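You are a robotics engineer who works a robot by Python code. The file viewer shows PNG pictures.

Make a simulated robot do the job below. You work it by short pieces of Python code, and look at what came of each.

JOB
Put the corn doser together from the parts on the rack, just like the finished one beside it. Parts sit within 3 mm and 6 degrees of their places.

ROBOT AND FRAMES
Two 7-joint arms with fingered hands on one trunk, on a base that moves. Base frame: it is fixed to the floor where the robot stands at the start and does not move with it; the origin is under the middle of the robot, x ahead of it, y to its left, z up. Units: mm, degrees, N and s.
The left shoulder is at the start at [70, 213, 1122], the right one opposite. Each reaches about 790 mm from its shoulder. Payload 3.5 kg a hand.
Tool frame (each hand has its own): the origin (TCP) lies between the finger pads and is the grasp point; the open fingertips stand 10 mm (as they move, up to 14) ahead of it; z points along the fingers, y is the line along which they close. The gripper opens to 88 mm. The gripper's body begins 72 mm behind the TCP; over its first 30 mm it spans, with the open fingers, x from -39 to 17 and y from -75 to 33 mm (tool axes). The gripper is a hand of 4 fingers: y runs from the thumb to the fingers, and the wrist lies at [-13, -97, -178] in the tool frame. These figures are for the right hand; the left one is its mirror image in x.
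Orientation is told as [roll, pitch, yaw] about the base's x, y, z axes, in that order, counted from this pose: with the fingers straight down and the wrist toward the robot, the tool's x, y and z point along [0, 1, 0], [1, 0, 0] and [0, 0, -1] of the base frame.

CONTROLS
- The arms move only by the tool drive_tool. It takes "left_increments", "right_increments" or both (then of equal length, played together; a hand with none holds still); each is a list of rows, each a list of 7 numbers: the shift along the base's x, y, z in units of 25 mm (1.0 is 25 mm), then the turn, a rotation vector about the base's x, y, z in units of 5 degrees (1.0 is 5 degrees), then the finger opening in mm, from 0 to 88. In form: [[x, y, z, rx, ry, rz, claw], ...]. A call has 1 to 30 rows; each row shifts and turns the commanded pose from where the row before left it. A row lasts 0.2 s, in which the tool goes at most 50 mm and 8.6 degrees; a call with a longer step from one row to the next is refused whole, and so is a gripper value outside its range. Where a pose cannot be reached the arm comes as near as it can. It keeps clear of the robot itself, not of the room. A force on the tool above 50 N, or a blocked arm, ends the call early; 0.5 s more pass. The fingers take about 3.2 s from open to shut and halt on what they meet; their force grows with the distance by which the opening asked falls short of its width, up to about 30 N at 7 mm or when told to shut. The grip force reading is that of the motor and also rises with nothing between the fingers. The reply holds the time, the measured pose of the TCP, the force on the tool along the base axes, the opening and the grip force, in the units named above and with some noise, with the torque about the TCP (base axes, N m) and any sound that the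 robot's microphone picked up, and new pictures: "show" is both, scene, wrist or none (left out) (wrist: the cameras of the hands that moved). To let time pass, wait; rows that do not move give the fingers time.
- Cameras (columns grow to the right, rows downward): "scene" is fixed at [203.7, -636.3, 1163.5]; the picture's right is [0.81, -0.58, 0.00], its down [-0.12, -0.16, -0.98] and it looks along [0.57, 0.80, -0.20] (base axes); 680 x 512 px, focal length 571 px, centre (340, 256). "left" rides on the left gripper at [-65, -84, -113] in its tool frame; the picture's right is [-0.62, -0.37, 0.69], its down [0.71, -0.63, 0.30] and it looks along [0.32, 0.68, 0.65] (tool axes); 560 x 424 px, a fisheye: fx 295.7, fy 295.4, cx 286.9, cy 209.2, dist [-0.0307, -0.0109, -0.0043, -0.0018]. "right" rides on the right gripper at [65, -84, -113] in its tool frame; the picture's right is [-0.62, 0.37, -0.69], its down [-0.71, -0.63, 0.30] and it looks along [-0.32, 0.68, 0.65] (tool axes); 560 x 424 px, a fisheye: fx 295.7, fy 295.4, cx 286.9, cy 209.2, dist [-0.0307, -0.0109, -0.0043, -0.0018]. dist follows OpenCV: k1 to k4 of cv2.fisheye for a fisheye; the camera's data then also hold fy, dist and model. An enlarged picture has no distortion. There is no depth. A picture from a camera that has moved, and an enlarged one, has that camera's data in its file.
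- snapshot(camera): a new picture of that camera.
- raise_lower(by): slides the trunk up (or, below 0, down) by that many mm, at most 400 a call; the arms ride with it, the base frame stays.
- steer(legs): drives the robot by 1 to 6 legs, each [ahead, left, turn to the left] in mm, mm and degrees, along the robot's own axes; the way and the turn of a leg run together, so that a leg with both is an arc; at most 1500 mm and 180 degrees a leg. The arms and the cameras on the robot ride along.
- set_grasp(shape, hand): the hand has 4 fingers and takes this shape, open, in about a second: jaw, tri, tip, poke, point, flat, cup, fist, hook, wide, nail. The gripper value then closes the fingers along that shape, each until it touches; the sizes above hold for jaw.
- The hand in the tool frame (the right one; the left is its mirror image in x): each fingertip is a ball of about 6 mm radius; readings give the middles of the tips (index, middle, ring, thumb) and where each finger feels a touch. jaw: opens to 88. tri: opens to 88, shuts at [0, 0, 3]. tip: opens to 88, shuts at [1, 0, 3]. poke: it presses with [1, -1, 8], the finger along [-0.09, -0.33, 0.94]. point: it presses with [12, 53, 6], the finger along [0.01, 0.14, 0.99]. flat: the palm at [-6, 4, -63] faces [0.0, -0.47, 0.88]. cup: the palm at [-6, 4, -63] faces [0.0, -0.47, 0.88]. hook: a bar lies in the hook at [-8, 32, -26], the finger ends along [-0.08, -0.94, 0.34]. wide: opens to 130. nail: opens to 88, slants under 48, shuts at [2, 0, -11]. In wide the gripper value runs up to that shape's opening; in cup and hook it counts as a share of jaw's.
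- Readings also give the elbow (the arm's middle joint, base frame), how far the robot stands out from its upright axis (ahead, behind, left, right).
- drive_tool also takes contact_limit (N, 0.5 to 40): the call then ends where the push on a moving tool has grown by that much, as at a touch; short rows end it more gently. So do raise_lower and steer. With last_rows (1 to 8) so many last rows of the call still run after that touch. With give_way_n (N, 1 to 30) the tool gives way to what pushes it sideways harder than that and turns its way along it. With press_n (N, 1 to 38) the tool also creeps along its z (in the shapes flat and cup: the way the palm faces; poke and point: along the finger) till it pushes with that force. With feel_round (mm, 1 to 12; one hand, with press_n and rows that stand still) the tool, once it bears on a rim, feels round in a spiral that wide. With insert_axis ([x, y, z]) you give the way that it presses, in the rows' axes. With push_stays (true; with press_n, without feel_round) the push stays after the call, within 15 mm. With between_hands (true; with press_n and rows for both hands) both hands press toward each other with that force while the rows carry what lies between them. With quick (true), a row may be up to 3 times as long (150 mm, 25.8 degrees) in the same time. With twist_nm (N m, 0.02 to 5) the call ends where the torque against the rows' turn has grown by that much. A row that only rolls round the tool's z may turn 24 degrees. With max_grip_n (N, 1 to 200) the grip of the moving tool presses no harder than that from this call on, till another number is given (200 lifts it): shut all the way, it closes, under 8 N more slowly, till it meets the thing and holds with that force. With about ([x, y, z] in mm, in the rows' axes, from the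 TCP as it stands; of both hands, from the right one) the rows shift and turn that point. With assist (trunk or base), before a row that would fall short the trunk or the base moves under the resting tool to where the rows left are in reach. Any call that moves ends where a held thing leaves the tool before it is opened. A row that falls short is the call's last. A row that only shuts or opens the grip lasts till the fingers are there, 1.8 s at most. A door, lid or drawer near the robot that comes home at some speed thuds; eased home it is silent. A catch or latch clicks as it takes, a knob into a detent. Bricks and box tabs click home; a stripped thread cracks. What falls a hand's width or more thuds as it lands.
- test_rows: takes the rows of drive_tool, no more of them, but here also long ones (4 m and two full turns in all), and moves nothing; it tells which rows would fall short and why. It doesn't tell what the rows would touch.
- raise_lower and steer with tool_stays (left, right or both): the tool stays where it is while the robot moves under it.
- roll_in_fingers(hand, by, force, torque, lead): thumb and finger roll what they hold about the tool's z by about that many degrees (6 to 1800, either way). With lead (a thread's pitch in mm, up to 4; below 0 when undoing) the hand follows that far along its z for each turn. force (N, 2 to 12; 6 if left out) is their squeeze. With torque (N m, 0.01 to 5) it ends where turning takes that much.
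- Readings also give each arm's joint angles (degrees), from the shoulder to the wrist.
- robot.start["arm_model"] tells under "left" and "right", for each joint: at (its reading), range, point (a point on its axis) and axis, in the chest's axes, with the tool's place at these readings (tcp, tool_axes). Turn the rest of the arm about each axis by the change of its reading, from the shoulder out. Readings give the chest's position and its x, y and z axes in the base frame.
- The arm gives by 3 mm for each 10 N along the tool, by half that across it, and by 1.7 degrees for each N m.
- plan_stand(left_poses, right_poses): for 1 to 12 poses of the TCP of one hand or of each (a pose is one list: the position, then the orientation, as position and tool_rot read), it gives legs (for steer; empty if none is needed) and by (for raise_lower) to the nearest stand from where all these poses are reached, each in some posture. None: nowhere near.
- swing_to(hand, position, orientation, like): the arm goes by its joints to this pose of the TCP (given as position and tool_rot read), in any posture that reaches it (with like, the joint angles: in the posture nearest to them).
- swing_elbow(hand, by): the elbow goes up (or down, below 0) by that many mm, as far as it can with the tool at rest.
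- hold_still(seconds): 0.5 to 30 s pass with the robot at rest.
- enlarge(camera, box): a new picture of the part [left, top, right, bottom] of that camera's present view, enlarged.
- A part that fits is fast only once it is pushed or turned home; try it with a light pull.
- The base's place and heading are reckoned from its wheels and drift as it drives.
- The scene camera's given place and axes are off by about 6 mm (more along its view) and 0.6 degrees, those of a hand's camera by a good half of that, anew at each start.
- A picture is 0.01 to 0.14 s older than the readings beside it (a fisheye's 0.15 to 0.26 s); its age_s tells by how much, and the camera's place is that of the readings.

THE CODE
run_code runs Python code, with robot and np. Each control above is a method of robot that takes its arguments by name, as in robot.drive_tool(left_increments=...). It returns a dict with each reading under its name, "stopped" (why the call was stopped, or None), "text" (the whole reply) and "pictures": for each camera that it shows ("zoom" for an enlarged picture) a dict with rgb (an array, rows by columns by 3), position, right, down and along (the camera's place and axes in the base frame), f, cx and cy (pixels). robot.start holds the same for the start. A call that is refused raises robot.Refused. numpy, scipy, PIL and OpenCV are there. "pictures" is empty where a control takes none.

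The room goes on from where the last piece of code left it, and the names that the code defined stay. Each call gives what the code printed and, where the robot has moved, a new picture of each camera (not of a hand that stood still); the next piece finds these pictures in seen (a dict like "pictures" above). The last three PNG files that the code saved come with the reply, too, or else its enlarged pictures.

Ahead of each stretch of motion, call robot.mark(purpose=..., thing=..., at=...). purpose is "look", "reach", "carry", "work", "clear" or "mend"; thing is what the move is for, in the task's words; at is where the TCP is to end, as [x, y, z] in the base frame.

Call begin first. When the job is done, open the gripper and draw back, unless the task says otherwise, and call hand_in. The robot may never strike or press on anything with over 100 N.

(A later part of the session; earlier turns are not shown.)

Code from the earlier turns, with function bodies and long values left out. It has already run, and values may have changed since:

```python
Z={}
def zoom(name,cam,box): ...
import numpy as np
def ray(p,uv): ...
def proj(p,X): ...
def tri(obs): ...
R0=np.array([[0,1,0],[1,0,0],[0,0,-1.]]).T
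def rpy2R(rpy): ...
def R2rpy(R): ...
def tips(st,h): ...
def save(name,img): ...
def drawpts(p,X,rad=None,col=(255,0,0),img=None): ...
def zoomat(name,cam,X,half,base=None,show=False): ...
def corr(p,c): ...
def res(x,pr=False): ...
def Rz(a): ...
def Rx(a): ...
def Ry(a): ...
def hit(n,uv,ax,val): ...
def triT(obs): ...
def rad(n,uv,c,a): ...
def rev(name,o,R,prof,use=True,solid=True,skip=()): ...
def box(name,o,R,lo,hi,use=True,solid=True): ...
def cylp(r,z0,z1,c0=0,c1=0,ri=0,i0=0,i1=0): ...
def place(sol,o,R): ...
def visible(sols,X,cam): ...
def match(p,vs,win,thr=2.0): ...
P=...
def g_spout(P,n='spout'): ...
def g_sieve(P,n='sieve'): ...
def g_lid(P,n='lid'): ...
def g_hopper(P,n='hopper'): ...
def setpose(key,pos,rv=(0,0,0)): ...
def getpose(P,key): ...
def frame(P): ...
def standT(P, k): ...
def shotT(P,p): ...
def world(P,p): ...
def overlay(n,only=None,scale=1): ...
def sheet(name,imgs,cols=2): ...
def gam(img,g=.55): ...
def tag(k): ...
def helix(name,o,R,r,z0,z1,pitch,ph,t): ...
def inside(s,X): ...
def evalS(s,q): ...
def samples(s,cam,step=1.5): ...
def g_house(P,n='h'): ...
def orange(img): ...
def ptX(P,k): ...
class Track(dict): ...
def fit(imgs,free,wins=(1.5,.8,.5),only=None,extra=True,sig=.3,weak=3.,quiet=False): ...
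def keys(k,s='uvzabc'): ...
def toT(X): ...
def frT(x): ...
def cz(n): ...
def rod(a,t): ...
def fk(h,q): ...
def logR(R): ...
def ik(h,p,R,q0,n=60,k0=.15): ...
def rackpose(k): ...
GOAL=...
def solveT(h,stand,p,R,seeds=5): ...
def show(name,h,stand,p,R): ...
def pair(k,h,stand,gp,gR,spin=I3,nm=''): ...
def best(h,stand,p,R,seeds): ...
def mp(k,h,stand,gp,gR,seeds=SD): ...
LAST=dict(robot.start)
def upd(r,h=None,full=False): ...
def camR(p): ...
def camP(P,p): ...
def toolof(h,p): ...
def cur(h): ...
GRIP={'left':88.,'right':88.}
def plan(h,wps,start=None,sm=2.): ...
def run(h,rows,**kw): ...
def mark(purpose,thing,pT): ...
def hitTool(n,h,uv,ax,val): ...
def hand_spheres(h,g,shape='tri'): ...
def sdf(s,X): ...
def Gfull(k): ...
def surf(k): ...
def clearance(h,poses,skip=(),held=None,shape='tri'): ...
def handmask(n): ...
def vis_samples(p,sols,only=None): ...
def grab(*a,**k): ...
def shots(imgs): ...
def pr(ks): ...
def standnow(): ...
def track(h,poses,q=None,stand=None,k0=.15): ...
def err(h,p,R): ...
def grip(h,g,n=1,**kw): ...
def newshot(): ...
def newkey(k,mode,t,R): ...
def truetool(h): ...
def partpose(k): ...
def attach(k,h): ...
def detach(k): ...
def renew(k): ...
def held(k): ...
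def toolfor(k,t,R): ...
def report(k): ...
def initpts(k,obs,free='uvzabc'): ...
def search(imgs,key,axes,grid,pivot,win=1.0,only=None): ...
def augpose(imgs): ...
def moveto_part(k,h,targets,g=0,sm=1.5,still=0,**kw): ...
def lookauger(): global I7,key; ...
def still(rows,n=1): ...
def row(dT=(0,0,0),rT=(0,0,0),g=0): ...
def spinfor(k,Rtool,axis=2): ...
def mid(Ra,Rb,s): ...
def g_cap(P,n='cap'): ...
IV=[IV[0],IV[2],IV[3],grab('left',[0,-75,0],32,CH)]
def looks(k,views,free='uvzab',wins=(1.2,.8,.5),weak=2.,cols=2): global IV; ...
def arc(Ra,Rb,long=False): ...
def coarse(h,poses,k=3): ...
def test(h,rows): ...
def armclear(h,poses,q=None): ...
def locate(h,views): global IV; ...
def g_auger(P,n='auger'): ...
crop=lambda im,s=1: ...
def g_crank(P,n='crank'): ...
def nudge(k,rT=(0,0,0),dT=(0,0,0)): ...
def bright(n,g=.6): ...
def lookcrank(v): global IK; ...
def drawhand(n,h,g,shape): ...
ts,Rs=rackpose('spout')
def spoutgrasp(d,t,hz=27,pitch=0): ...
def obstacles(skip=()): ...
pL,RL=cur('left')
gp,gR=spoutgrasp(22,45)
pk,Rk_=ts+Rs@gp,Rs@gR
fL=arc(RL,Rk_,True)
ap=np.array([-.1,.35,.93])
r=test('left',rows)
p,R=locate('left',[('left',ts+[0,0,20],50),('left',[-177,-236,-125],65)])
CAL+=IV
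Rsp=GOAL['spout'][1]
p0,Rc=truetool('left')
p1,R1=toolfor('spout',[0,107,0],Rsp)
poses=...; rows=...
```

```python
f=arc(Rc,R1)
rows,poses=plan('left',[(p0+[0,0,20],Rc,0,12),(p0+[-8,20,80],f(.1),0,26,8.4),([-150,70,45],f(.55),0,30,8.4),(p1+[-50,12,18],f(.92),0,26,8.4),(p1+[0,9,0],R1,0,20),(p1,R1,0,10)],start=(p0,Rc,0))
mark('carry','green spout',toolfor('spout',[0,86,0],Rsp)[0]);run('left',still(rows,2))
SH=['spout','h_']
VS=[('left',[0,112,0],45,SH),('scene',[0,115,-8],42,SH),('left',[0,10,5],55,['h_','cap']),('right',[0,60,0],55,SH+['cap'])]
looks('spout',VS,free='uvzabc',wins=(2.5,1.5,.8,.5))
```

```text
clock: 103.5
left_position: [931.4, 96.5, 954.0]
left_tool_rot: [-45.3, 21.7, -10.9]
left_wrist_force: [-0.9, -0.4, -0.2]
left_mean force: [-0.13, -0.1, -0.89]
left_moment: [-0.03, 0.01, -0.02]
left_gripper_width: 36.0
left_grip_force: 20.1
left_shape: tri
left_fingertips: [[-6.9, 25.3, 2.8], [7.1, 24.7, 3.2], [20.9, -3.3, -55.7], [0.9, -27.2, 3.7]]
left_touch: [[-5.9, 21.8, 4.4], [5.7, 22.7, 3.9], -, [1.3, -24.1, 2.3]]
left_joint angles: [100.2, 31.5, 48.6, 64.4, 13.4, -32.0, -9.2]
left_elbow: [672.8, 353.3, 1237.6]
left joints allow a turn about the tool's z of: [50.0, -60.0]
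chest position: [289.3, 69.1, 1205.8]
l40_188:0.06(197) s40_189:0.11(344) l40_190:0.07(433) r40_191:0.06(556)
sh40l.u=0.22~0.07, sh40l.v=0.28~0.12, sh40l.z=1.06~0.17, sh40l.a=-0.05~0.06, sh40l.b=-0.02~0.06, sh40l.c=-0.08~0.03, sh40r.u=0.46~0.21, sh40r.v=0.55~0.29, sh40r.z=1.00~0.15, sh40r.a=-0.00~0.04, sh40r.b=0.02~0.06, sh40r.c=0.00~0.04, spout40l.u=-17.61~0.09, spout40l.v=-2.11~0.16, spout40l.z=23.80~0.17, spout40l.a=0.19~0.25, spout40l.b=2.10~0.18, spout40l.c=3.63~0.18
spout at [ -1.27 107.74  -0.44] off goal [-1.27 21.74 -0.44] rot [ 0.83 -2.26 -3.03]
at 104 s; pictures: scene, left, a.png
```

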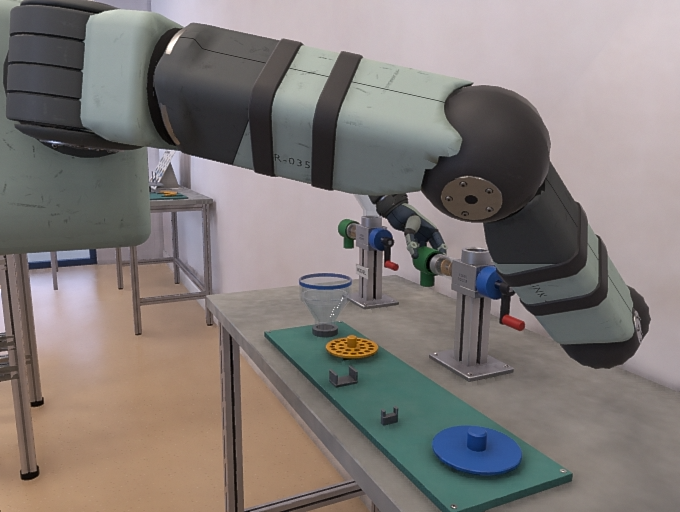

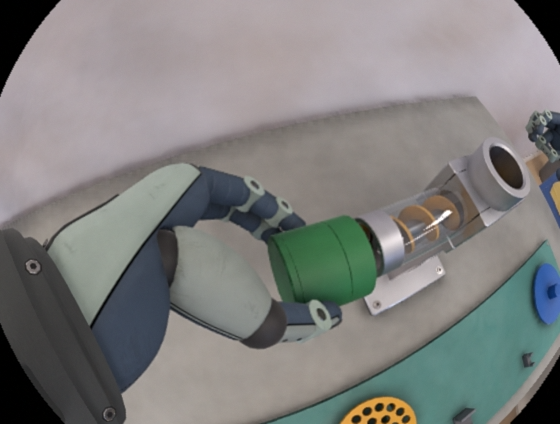

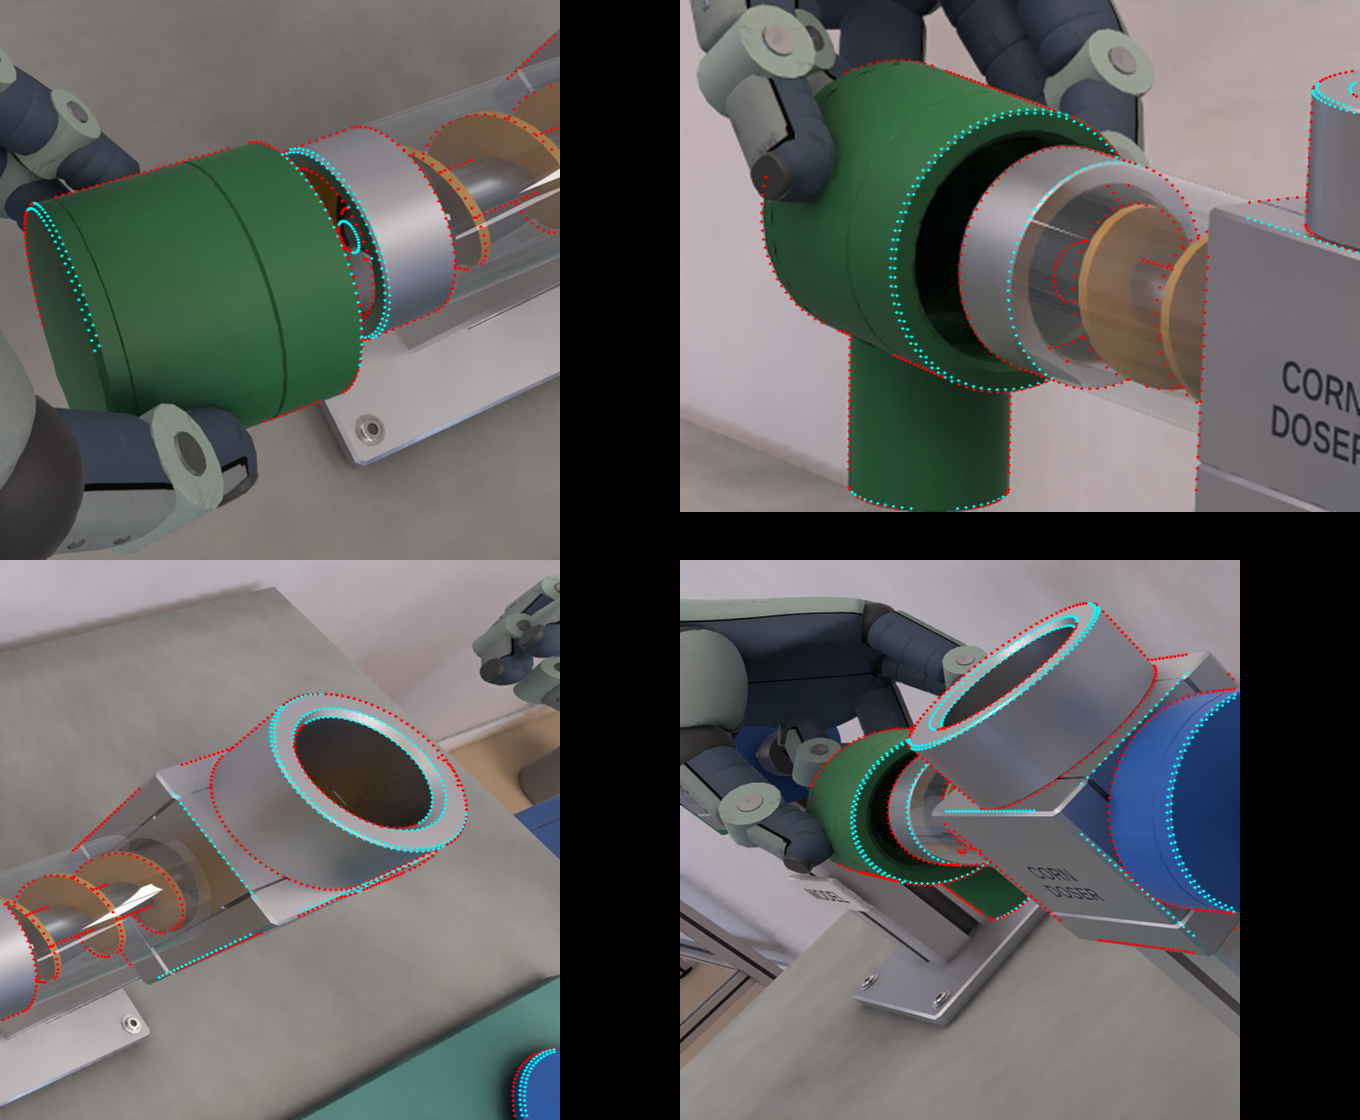

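```python
rows,poses=moveto_part('spout','left',[([0,104,0],Rsp,2.5),([0,98,0],Rsp,2),([0,90,0],Rsp,2.5)],sm=.8)
run('left',still(rows,2),contact_limit=4)
VS=[('left',[0,102,0],45,SH),('scene',[0,105,-10],45,SH),('left',[0,10,5],55,['h_','cap']),('right',[0,60,0],55,SH+['cap'])]
looks('spout',VS,free='uvzabc',wins=(2,1.5,.8,.5));print(held('spout')[1])
```

```text
clock: 105.9
left_position: [928.1, 80.1, 952.1]
left_tool_rot: [-46.2, 23.6, -8.5]
left_wrist_force: [0.1, -0.1, -0.7]
left_mean force: [0.1, -0.13, -0.58]
left_moment: [0.0, 0.03, 0.0]
left_gripper_width: 36.0
left_grip_force: 20.0
left_shape: tri
left_fingertips: [[-6.9, 25.3, 2.8], [7.1, 24.7, 3.2], [20.9, -3.3, -55.7], [-0.9, -27.8, 3.3]]
left_touch: [[-6.6, 21.2, 4.1], [6.2, 20.6, 2.6], -, [0.5, -23.5, 3.5]]
left_joint angles: [100.2, 30.5, 49.9, 65.9, 14.9, -29.4, -5.2]
left_elbow: [675.8, 349.9, 1234.9]
left joints allow a turn about the tool's z of: [60.0, -60.0]
chest position: [289.3, 69.1, 1205.8]
l41_192:0.05(123) s41_193:0.08(362) l41_194:0.13(372) r41_195:0.06(503)
sh41l.u=1.11~0.10, sh41l.v=-0.82~0.16, sh41l.z=0.90~0.16, sh41l.a=0.03~0.06, sh41l.b=0.06~0.07, sh41l.c=-0.09~0.05, sh41r.u=0.61~0.21, sh41r.v=0.41~0.30, sh41r.z=0.73~0.16, sh41r.a=0.05~0.04, sh41r.b=0.04~0.06, sh41r.c=0.04~0.04, spout41l.u=-18.28~0.09, spout41l.v=-1.60~0.15, spout41l.z=23.95~0.16, spout41l.a=-0.11~0.27, spout41l.b=0.67~0.18, spout41l.c=-2.23~0.20
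spout at [ 0.12 89.04  0.41] off goal [0.12 3.04 0.41] rot [1.3  1.41 0.98]
[-18.28  -1.6   23.95]
at 106 s; pictures: scene, left, a.png
```

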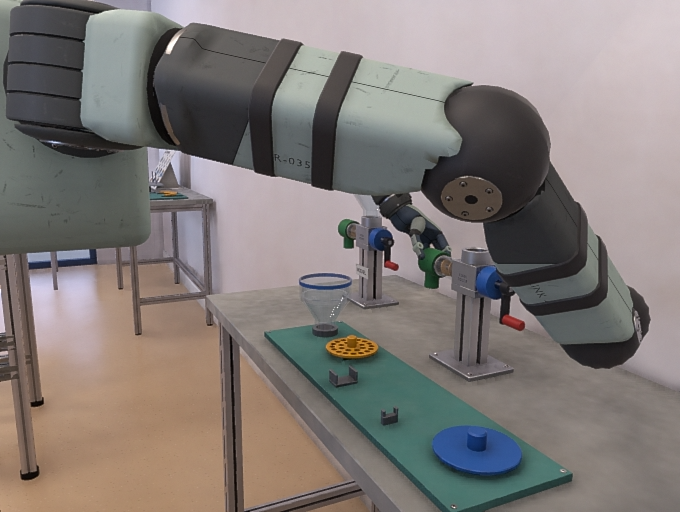

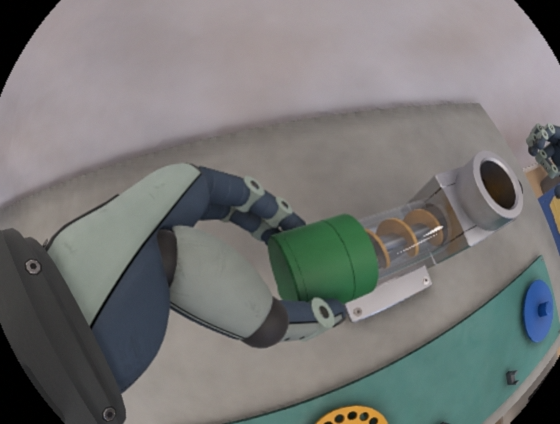

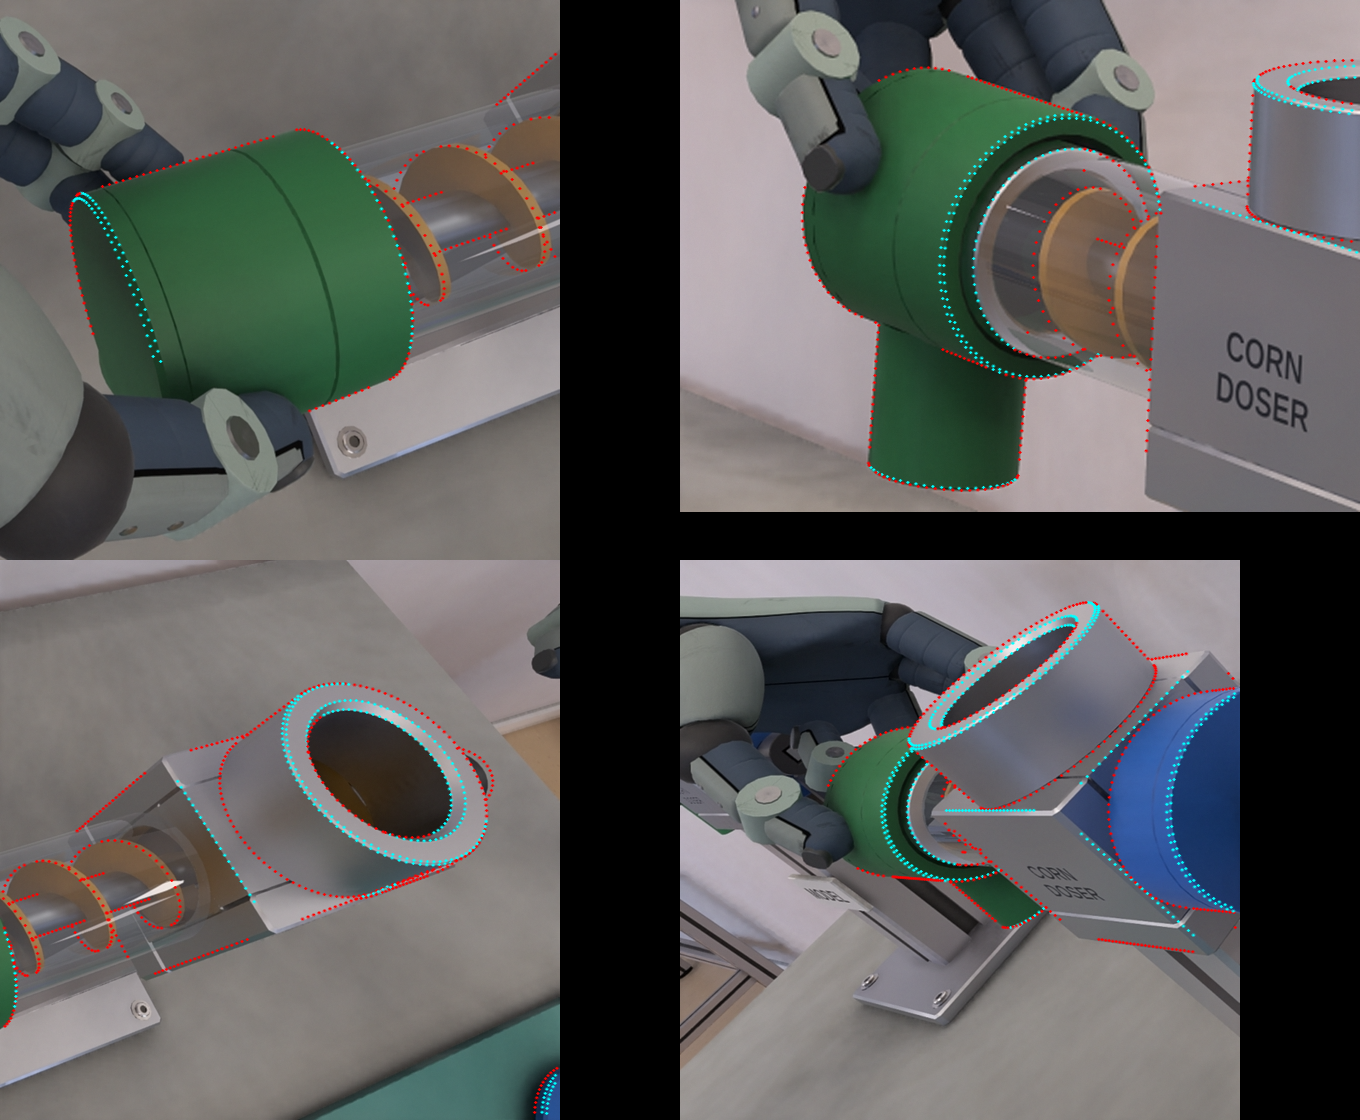

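```python
rows,poses=moveto_part('spout','left',[([0,88,0.1],Rsp,1),([0,79.5,0.1],Rsp,1.7)],sm=.5)
mark('work','green spout',toolfor('spout',[0,86,0],Rsp)[0])
run('left',still(rows,2),contact_limit=12)
looks('spout',VS,free='uvzabc',wins=(2,1.5,.8,.5));print(held('spout')[1]);sheet('a',[overlay(n) for n in IV[:2]])
```

```text
clock: 107.9
left_position: [928.5, 75.2, 950.9]
left_tool_rot: [-47.3, 22.3, -9.7]
left_wrist_force: [-0.9, 7.8, 3.4]
left_mean force: [-1.11, 7.51, 1.6]
left_moment: [0.03, 0.05, -0.03]
left_gripper_width: 36.0
left_grip_force: 19.8
left_shape: tri
left_fingertips: [[-7.5, 23.9, 2.8], [6.9, 24.1, 3.1], [20.9, -3.3, -55.7], [0.3, -27.9, 2.8]]
left_touch: [[-6.1, 21.5, 4.1], [7.4, 20.6, 1.7], -, [1.0, -25.0, 2.9]]
left_joint angles: [99.2, 30.3, 50.4, 65.7, 13.2, -28.9, -5.9]
left_elbow: [675.1, 350.3, 1232.3]
left joints allow a turn about the tool's z of: [60.0, -60.0]
chest position: [288.1, 71.8, 1206.6]
heard: snap
l42_196:0.08(121) s42_197:0.07(319) l42_198:0.06(403) r42_199:0.06(500)
sh42l.u=0.15~0.10, sh42l.v=0.08~0.15, sh42l.z=0.91~0.15, sh42l.a=0.02~0.06, sh42l.b=-0.01~0.07, sh42l.c=-0.05~0.05, sh42r.u=0.56~0.21, sh42r.v=0.20~0.29, sh42r.z=-0.23~0.16, sh42r.a=0.00~0.04, sh42r.b=0.01~0.06, sh42r.c=-0.04~0.04, spout42l.u=-17.57~0.08, spout42l.v=-2.38~0.15, spout42l.z=23.17~0.16, spout42l.a=0.27~0.26, spout42l.b=-0.07~0.18, spout42l.c=0.72~0.19
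spout at [-0.24 85.79  0.1 ] off goal [-0.24 -0.21  0.1 ] rot [ 0.   -0.36 -0.28]
[-17.57  -2.38  23.17]
at 108 s; pictures: scene, left, a.png
```

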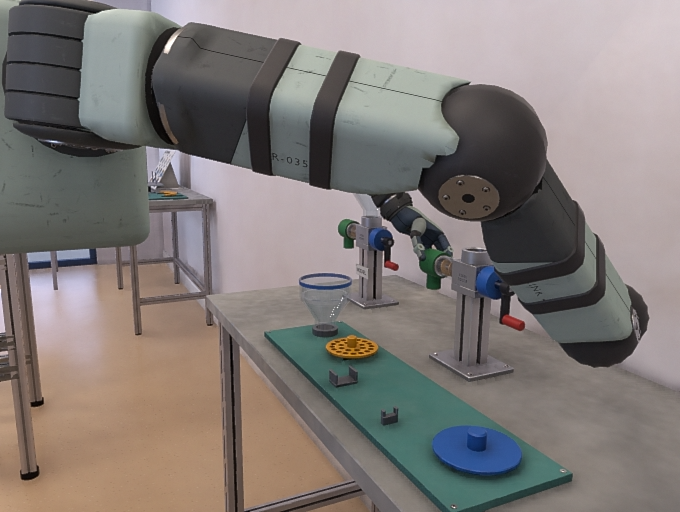

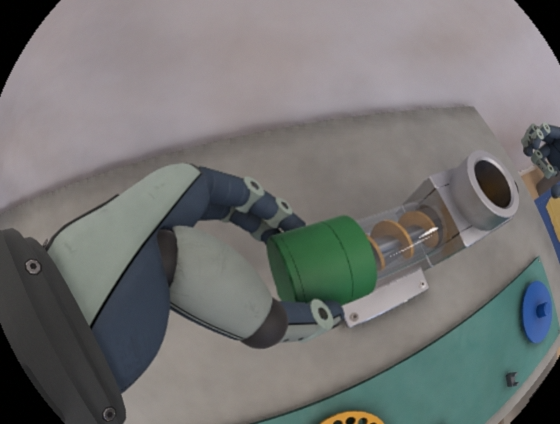

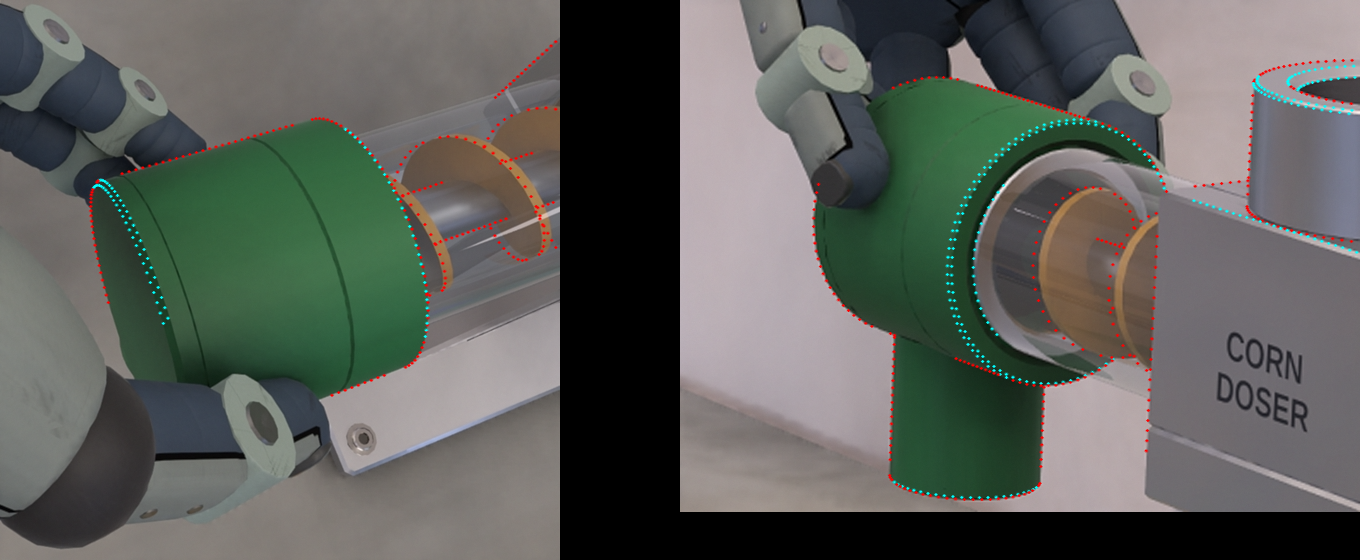

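```python
run('left',[row([0,2.4,0])]*4+[row()]*2)
looks('spout',VS,free='uvzabc',wins=(2,1.5,.8,.5));print(held('spout')[1])
th,Rh=rackpose('hopper')
a=grab('scene',th+[0,0,20],35);b=grab('scene',th+[0,0,80],50);c=grab('right',th+[0,0,50],70)
sheet('a',[gam(Z[n]['rgb'],.8) for n in(a,b,c)]+[overlay(IV[1])])
```

```text
clock: 109.2
left_position: [928.0, 76.0, 952.3]
left_tool_rot: [-47.5, 22.0, -10.2]
left_wrist_force: [0.9, -3.7, 0.9]
left_mean force: [0.07, -3.53, -0.32]
left_moment: [-0.08, -0.06, -0.1]
left_gripper_width: 35.9
left_grip_force: 19.8
left_shape: tri
left_fingertips: [[-7.5, 25.1, 3.1], [6.9, 24.1, 3.1], [20.9, -3.3, -55.7], [-0.9, -28.6, 2.5]]
left_touch: [[-5.8, 21.9, 4.1], [7.6, 21.1, 2.9], -, [-0.9, -23.9, 2.5]]
left_joint angles: [99.2, 31.0, 50.2, 65.9, 12.6, -29.2, -6.4]
left_elbow: [673.2, 350.1, 1231.0]
left joints allow a turn about the tool's z of: [60.0, -60.0]
chest position: [288.3, 68.5, 1205.5]
l43_200:0.05(126) s43_201:0.08(350) l43_202:0.11(413) r43_203:0.06(496)
sh43l.u=-0.41~0.10, sh43l.v=-0.43~0.16, sh43l.z=1.44~0.16, sh43l.a=0.00~0.06, sh43l.b=0.01~0.06, sh43l.c=0.02~0.05, sh43r.u=-0.32~0.22, sh43r.v=0.17~0.30, sh43r.z=1.29~0.17, sh43r.a=0.03~0.04, sh43r.b=0.01~0.06, sh43r.c=-0.01~0.04, spout43l.u=-18.41~0.09, spout43l.v=-1.96~0.15, spout43l.z=23.86~0.16, spout43l.a=-0.07~0.27, spout43l.b=-0.01~0.18, spout43l.c=-0.69~0.19
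spout at [-0.1  85.91  0.07] off goal [-0.1  -0.09  0.07] rot [ 0.03 -0.25 -0.24]
[-18.41  -1.96  23.86]
at 109 s; pictures: scene, a.png
```

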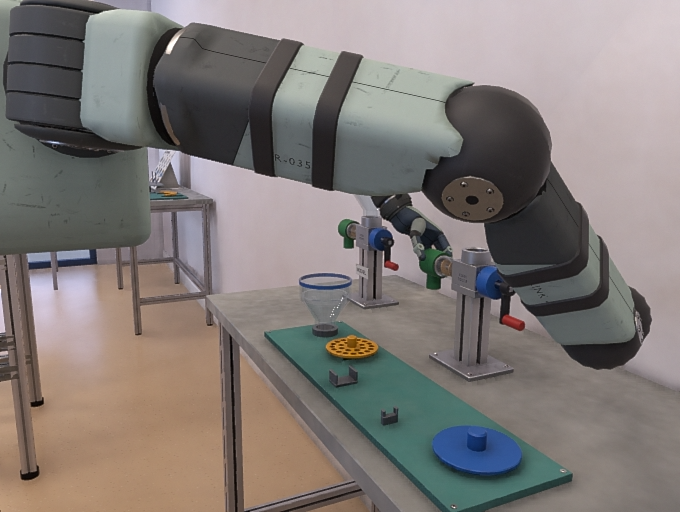

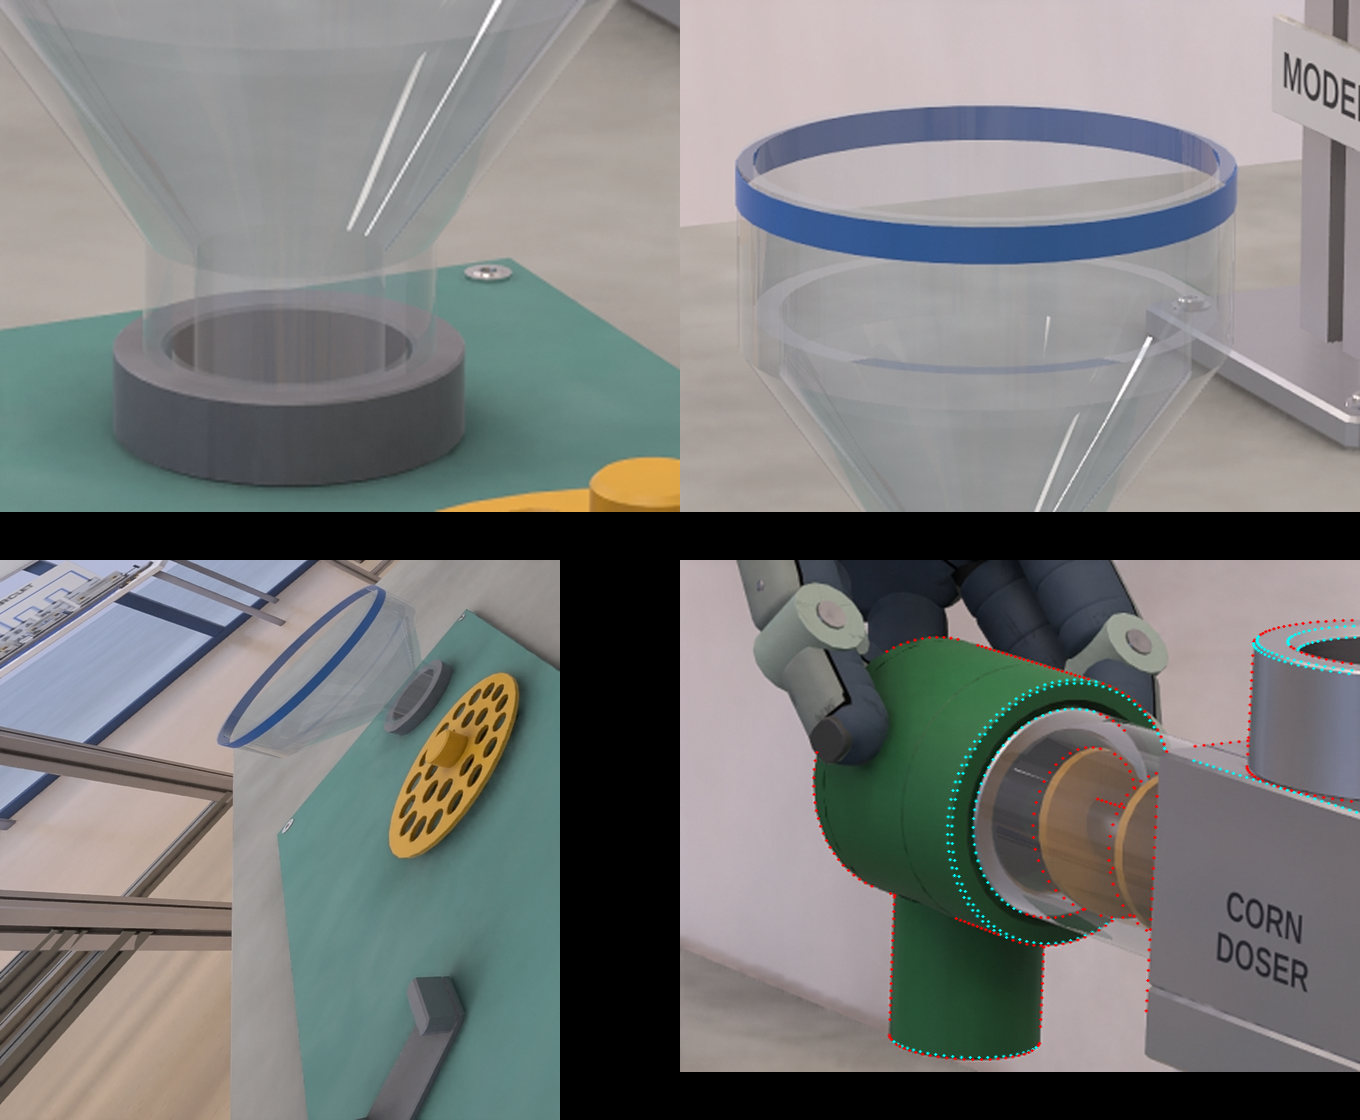

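```python
detach('spout');CAL+=[IV[0],IV[2]]
p,R=cur('left');Rh_=Rz(-20)@R0;gh=th+[0,0,P['hop_h']-7]-Rh_@[4,0,0]
pb=p-R[:,2]*45+[-5,0,10]
rows,poses=plan('left',[(pb,R,62,18),(gh+[40,-15,95],mid(R,Rh_,.75),88,30),(gh+[0,0,45],Rh_,88,22)],start=(p,R,56));clearance('left',poses);armclear('left',poses);r=test('left',rows)
assert 'every row' in r['text']
mark('clear','green spout',pb);run('left',[row([0,-3,0],g=0),row(g=56)])
mark('reach','hopper',gh);run('left',rows)
upd(robot.set_grasp(shape='wide',hand='left'),'left');GRIP['left']=130.
p,R=locate('left',[('left',th+[0,0,100],70),('left',[-165,105,-125],60),('left',[0,60,0],90,['h_','spout'])]);CAL+=IV
print(p-poses[-1][0],np.degrees(logR(R@Rh_.T)))
n=grab('scene',gh+[0,0,60],75)
sheet('a',[drawpts(cz(n),tips(LAST,'left'),6,(0,255,0),overlay(n)) for n in (IV[0],n)])
```

```text
2:spout 3:spout 7:spout 15:spout 21:spout 21:spout 24:spout 33:spout 46:spout 62:spout 77:spout 65:hopper_band 46:hopper_w 33:hopper_band 29:hopper_band
margins [53, 53, 54, 55, 56, 59, 55, 50, 44, 37, 30, 25, 22, 19, 18] end [123.  57.  43. 125.  37.  21. -53.]
arm 57:Mlid 55:Mlid 47:Mlid 39:Mlid 40:Mlid 55:Mlid 77:Mlid 101:Mlid 126:Mlid 152:Mlid 174:Mlid 189:Mlid 180:hopper_band 170:hopper_band 166:hopper_band
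14 rows: every row is in reach
clock: 111.0
left_position: [929.3, 77.2, 951.6]
left_tool_rot: [-47.3, 22.2, -9.9]
left_wrist_force: [-0.2, 0.2, -0.4]
left_moment: [0.01, -0.02, 0.0]
left_gripper_width: 56.4
left_grip_force: 0.1
left_shape: tri
left_fingertips: [[-6.9, 34.0, 3.5], [7.1, 34.1, 2.5], [21.5, -6.5, -46.8], [0.0, -34.7, 2.2]]
left_joint angles: [99.2, 30.7, 50.2, 65.6, 12.9, -29.2, -6.1]
left_elbow: [675.0, 348.1, 1232.4]
left joints allow a turn about the tool's z of: [60.0, -60.0]
chest position: [289.0, 69.7, 1207.6]
clock: 114.3
left_position: [778.7, 200.7, 951.2]
left_tool_rot: [-0.4, -0.1, -29.6]
left_wrist_force: [1.3, 0.0, -0.3]
left_moment: [-0.02, 0.0, -0.01]
left_gripper_width: 86.3
left_grip_force: 0.0
left_shape: tri
left_fingertips: [[-8.4, 47.6, 3.3], [7.0, 50.3, 3.5], [21.5, -6.5, -46.8], [0.4, -50.1, 0.4]]
left_joint angles: [132.6, 48.5, 26.1, 126.0, 24.3, 19.6, -48.4]
left_elbow: [593.3, 447.1, 1329.0]
left joints allow a turn about the tool's z of: [190.0, -250.0]
chest position: [288.4, 71.0, 1205.9]
clock: 115.2
left_position: [778.4, 199.6, 951.6]
left_tool_rot: [-0.5, -0.1, -29.6]
left_wrist_force: [-0.3, -0.3, 0.0]
left_moment: [0.02, -0.02, -0.01]
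left_gripper_width: 128.1
left_grip_force: 0.0
left_shape: wide
left_fingertips: [[-5.8, 72.6, -11.6], [8.9, 68.6, -9.8], [23.0, 67.3, -10.5], [2.1, -69.9, -12.0]]
left_joint angles: [132.7, 48.5, 26.1, 126.2, 24.3, 19.7, -48.3]
left_elbow: [593.3, 447.1, 1329.0]
chest position: [288.3, 70.8, 1205.9]
l44_207:0.10(370) l44_208:0.08(272) l44_209:0.09(414)
sh44l.u=-0.43~0.07, sh44l.v=-0.43~0.05, sh44l.z=-0.36~0.12, sh44l.a=0.05~0.03, sh44l.b=-0.02~0.03, sh44l.c=-0.08~0.02
tool [-166.6   211.4     0.56] by readings [-166.9   211.62    1.1 ]
[-0.15  0.1  -0.52] [-0.36  0.18  0.54]
at 115 s; pictures: scene, left, a.png
```

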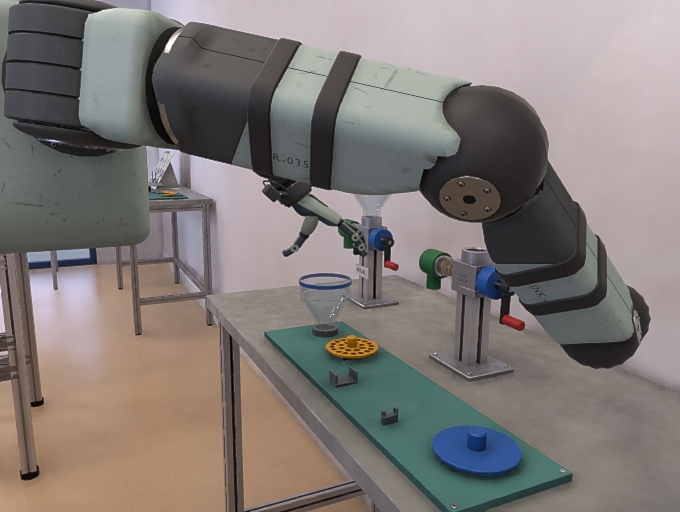

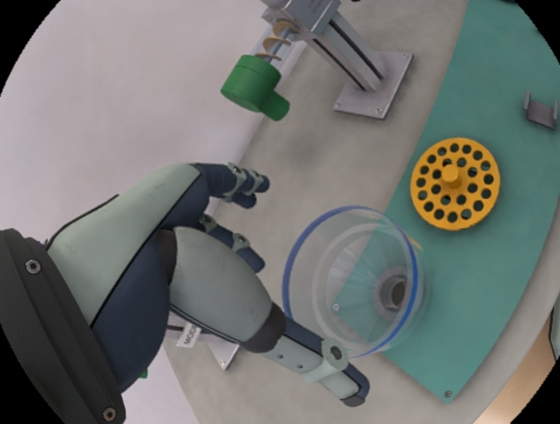

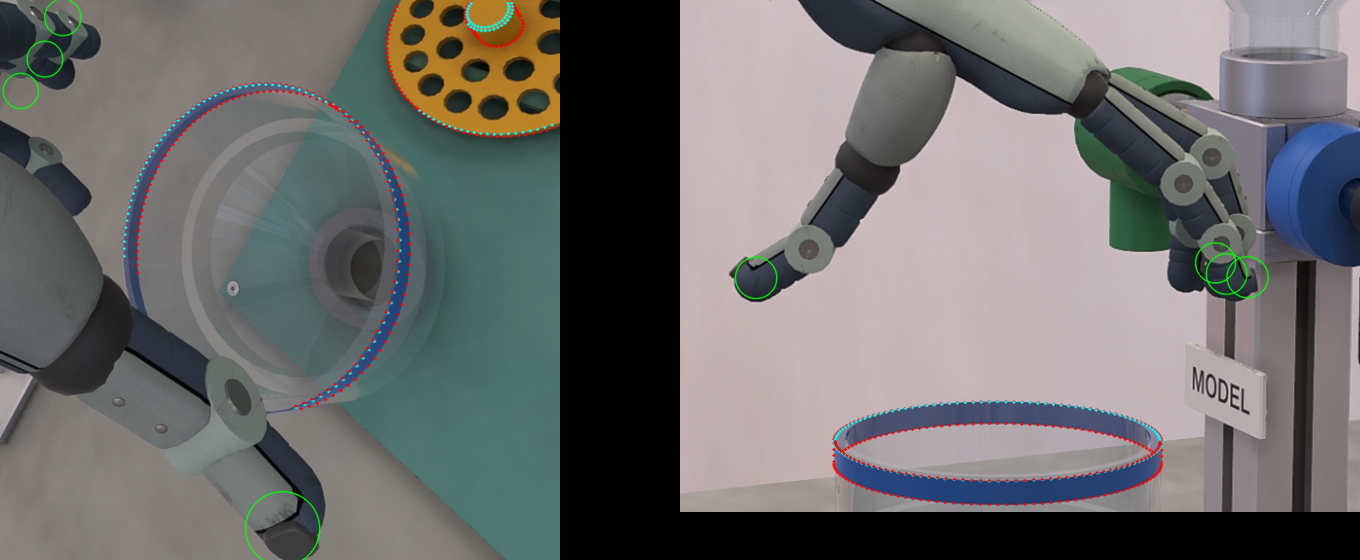

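```python
rows,poses=plan('left',[(gh+[0,0,5],Rh_,110,12)],start=(p,R,128),sm=1.5)
run('left',still(rows,2))
p,R=locate('left',[('left',th+[0,0,100],70),('left',[-165,105,-125],60),('left',[0,60,0],90,['h_','spout'])])
print(p-gh,toT(tips(LAST,'left'))-th)
n=grab('scene',gh+[0,0,20],65)
sheet('a',[drawpts(cz(n),tips(LAST,'left'),6,(0,255,0),overlay(n)) for n in (IV[0],n)])
```

```text
clock: 117.6
left_position: [777.6, 199.5, 912.8]
left_tool_rot: [0.0, 0.1, -30.1]
left_wrist_force: [1.0, 0.2, -0.1]
left_mean force: [-0.11, -0.06, 0.05]
left_moment: [0.04, -0.01, 0.03]
left_gripper_width: 110.0
left_grip_force: 0.1
left_shape: wide
left_fingertips: [[-4.2, 61.4, -5.1], [9.3, 61.2, -3.7], [23.1, 61.1, -6.7], [-0.3, -61.9, -5.1]]
left_joint angles: [124.5, 47.9, 26.5, 123.7, 19.4, 24.0, -52.7]
left_elbow: [610.5, 444.1, 1301.5]
left joints allow a turn about the tool's z of: [190.0, -250.0]
chest position: [287.7, 69.9, 1207.6]
l45_211:0.10(339) l45_212:0.07(256) l45_213:0.09(335)
sh45l.u=-0.55~0.07, sh45l.v=0.05~0.05, sh45l.z=-0.03~0.12, sh45l.a=-0.01~0.03, sh45l.b=-0.04~0.03, sh45l.c=-0.00~0.02
tool [-167.45  211.24  -37.51] by readings [-167.67  211.38  -37.7 ]
[-1.   -0.05  6.41] [[ 53.7  -28.58 107.27]
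 [ 58.12 -15.82 105.87]
 [ 62.74  -2.82 108.87]
 [-60.87  17.17 107.49]]
at 118 s; pictures: scene, left, a.png
```

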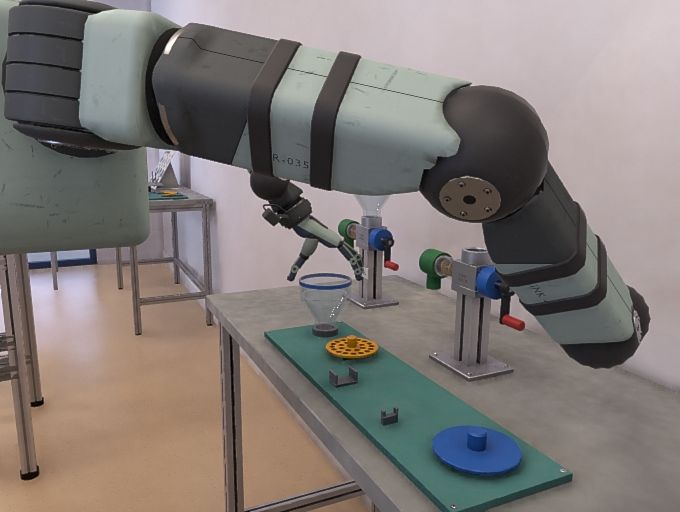

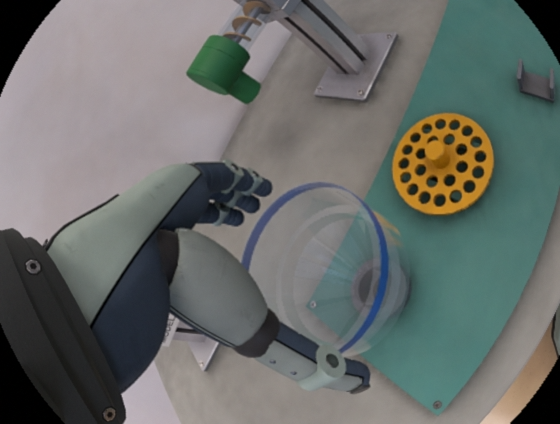

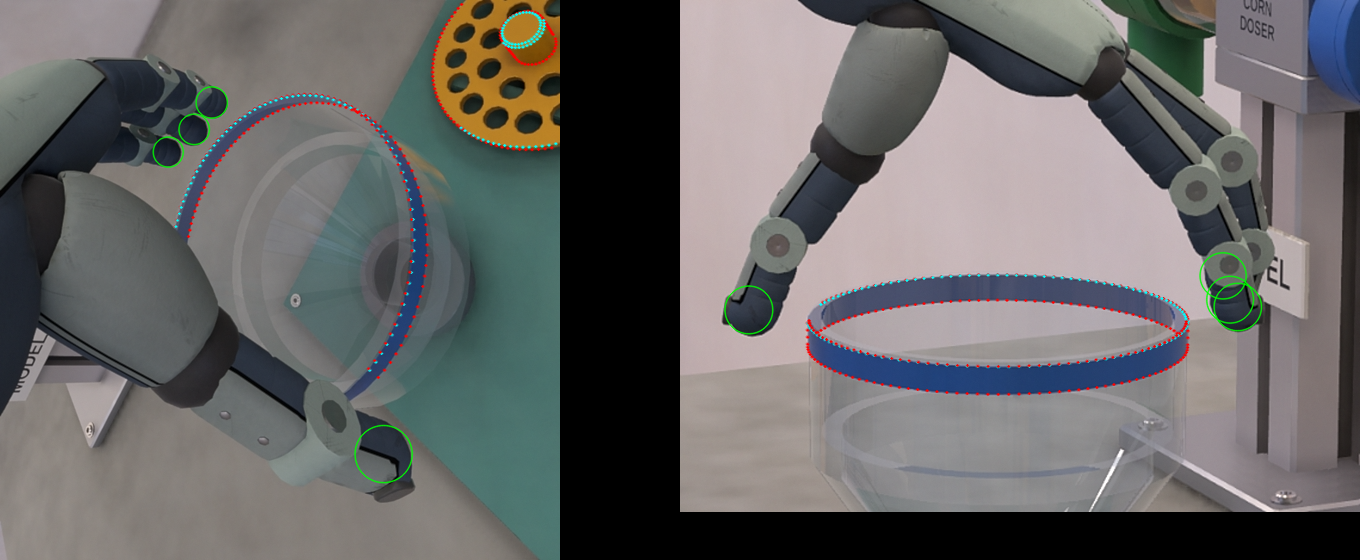

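```python
run('left',[row([1,0.3,-3],g=108),row([.2,0,-2.3],g=106),row(g=0),row(g=0),row(g=0),row(g=0)],max_grip_n=16)
newshot();newkey('hopper','house',*rackpose('hopper'))
looks('hopper',[('left',th+[0,0,100],70),('scene',gh+[0,0,0],60,['hopper']),('left',[-165,105,-125],60),('left',[0,60,0],90,['h_','spout'])],free='uvzab',wins=(2.5,1.5,.8,.5))
sheet('a',[drawpts(cz(n),tips(LAST,'left'),6,(0,255,0),overlay(n)) for n in IV[:2]])
```

```text
clock: 119.3
left_position: [780.5, 199.3, 908.0]
left_tool_rot: [0.0, 0.0, -30.1]
left_wrist_force: [0.5, -0.3, 2.2]
left_mean force: [-0.72, 0.35, 1.25]
left_moment: [0.01, -0.01, -0.01]
left_gripper_width: 99.2
left_grip_force: 15.8
left_shape: wide
left_fingertips: [[-4.4, 53.0, 0.4], [9.0, 54.5, 0.2], [23.6, 51.6, 1.2], [0.0, -49.8, 0.5]]
left_touch: [[-6.0, 49.0, -4.7], [8.4, 48.9, 0.2], -, [0.1, -46.5, -3.9]]
left_joint angles: [123.5, 47.8, 26.4, 122.9, 18.5, 24.0, -53.4]
left_elbow: [613.0, 438.6, 1301.4]
left joints allow a turn about the tool's z of: [190.0, -250.0]
chest position: [287.4, 69.9, 1207.7]
l47_215:0.11(296) s47_216:0.06(272) l47_217:0.08(252) l47_218:0.09(322)
sh47l.u=0.36~0.11, sh47l.v=-1.17~0.08, sh47l.z=-1.02~0.15, sh47l.a=0.09~0.04, sh47l.b=-0.03~0.04, sh47l.c=-0.00~0.04, hopper47h.u=-164.07~0.20, hopper47h.v=214.61~0.15, hopper47h.z=-139.77~0.05, hopper47h.a=0.41~0.05, hopper47h.b=0.78~0.07
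hopper at [-164.07  214.61 -139.77] off goal [-164.07  214.61 -172.77] rot [0.41 0.78 0.  ]
at 119 s; pictures: scene, left, a.png
```

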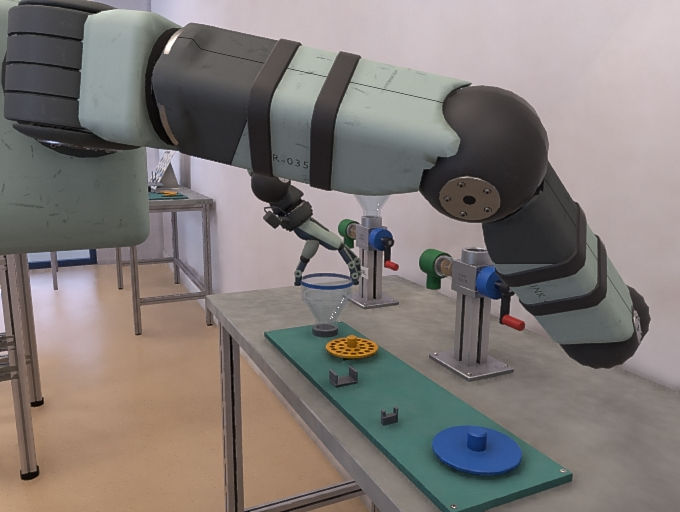

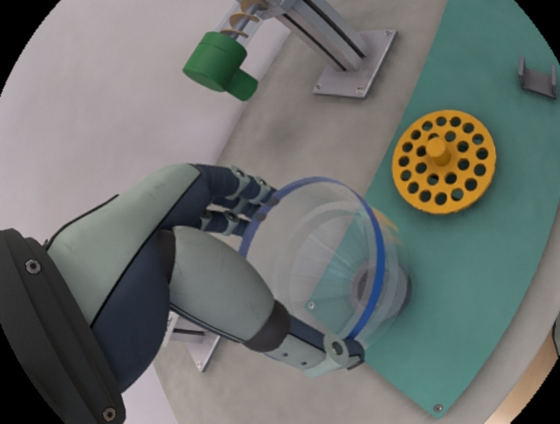

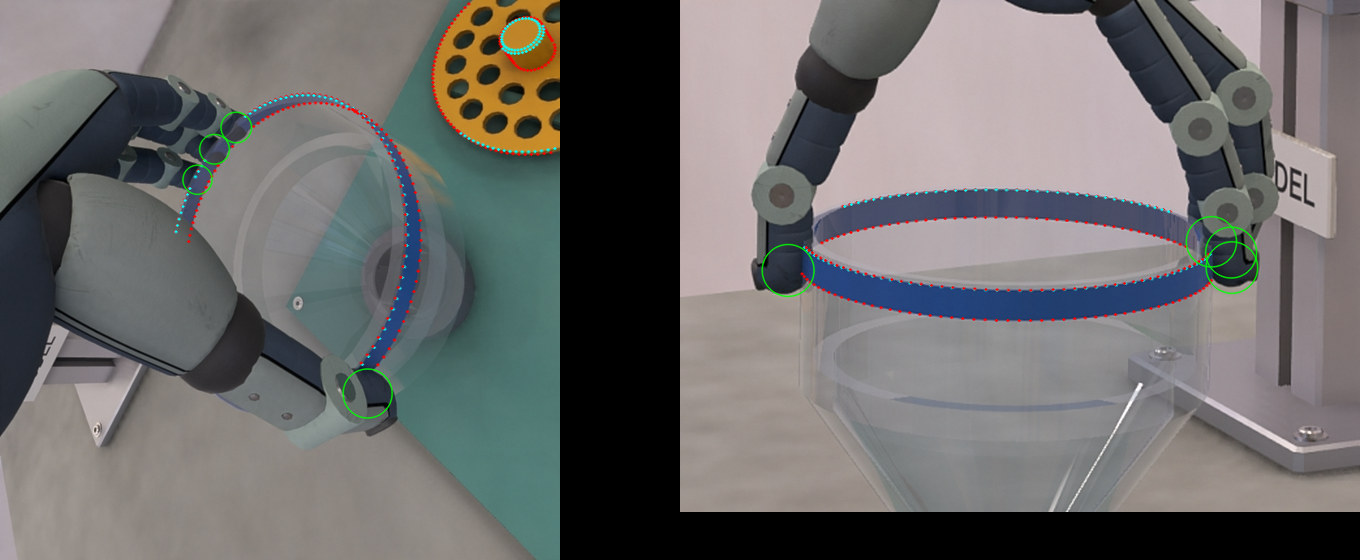

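```python
attach('hopper','left');print(held('hopper')[1])
Rho=spinfor('hopper',Rh_)
mark('carry','hopper',toolfor('hopper',[0,0,33],Rho)[0])
run('left',[row([-1,.5,3]),row([-.5,0,4.5]),row(),row()])
looks('hopper',[('left',th+[0,0,107],70),('scene',gh+[0,0,7],60,['hopper']),('left',[-165,105,-125],60),('left',[0,60,0],90,['h_','spout'])],free='uvzab',wins=(2.5,1.5,.8,.5))
print(held('hopper')[1]+held('hopper')[2]@[0,0,103],getpose(P,'hopper47l')[0]+getpose(P,'hopper47l')[1]@[0,0,103])
sheet('a',[overlay(IV[1]),gam(Z[grab('scene',th+[0,0,20],35)]['rgb'],.8)])
```

```text
[ 3.2   0.01 97.27]
clock: 120.2
left_position: [778.3, 200.5, 913.5]
left_tool_rot: [-0.1, 0.1, -30.1]
left_wrist_force: [0.6, -0.4, -1.4]
left_mean force: [0.1, -0.14, -1.13]
left_moment: [-0.02, 0.01, 0.01]
left_gripper_width: 98.3
left_grip_force: 15.4
left_shape: wide
left_fingertips: [[-6.0, 53.6, 0.0], [9.0, 54.5, 0.2], [23.3, 49.2, 0.5], [0.0, -49.8, 0.5]]
left_touch: [[-6.2, 49.0, -5.4], [8.9, 49.4, 0.0], -, [-0.4, -46.2, -3.9]]
left_joint angles: [125.1, 48.2, 26.1, 123.8, 19.5, 23.5, -52.9]
left_elbow: [606.0, 444.1, 1304.9]
left joints allow a turn about the tool's z of: [190.0, -250.0]
chest position: [287.7, 69.9, 1207.6]
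l48_219:0.10(276) s48_220:0.06(266) l48_221:0.07(248) l48_222:0.09(336)
sh48l.u=0.59~0.11, sh48l.v=-1.77~0.08, sh48l.z=1.41~0.15, sh48l.a=0.09~0.04, sh48l.b=-0.06~0.04, sh48l.c=-0.07~0.04, hopper48l.u=2.89~0.14, hopper48l.v=-0.39~0.24, hopper48l.z=97.82~0.16, hopper48l.a=0.12~0.09, hopper48l.b=-0.14~0.07
hopper at [-166.29  215.   -133.9 ] off goal [-166.29  215.   -166.9 ] rot [ 0.3   0.9  -0.05]
[ 2.94  1.1  -5.17] [ 3.01  1.28 -5.72]
at 120 s; pictures: scene, left, a.png
```

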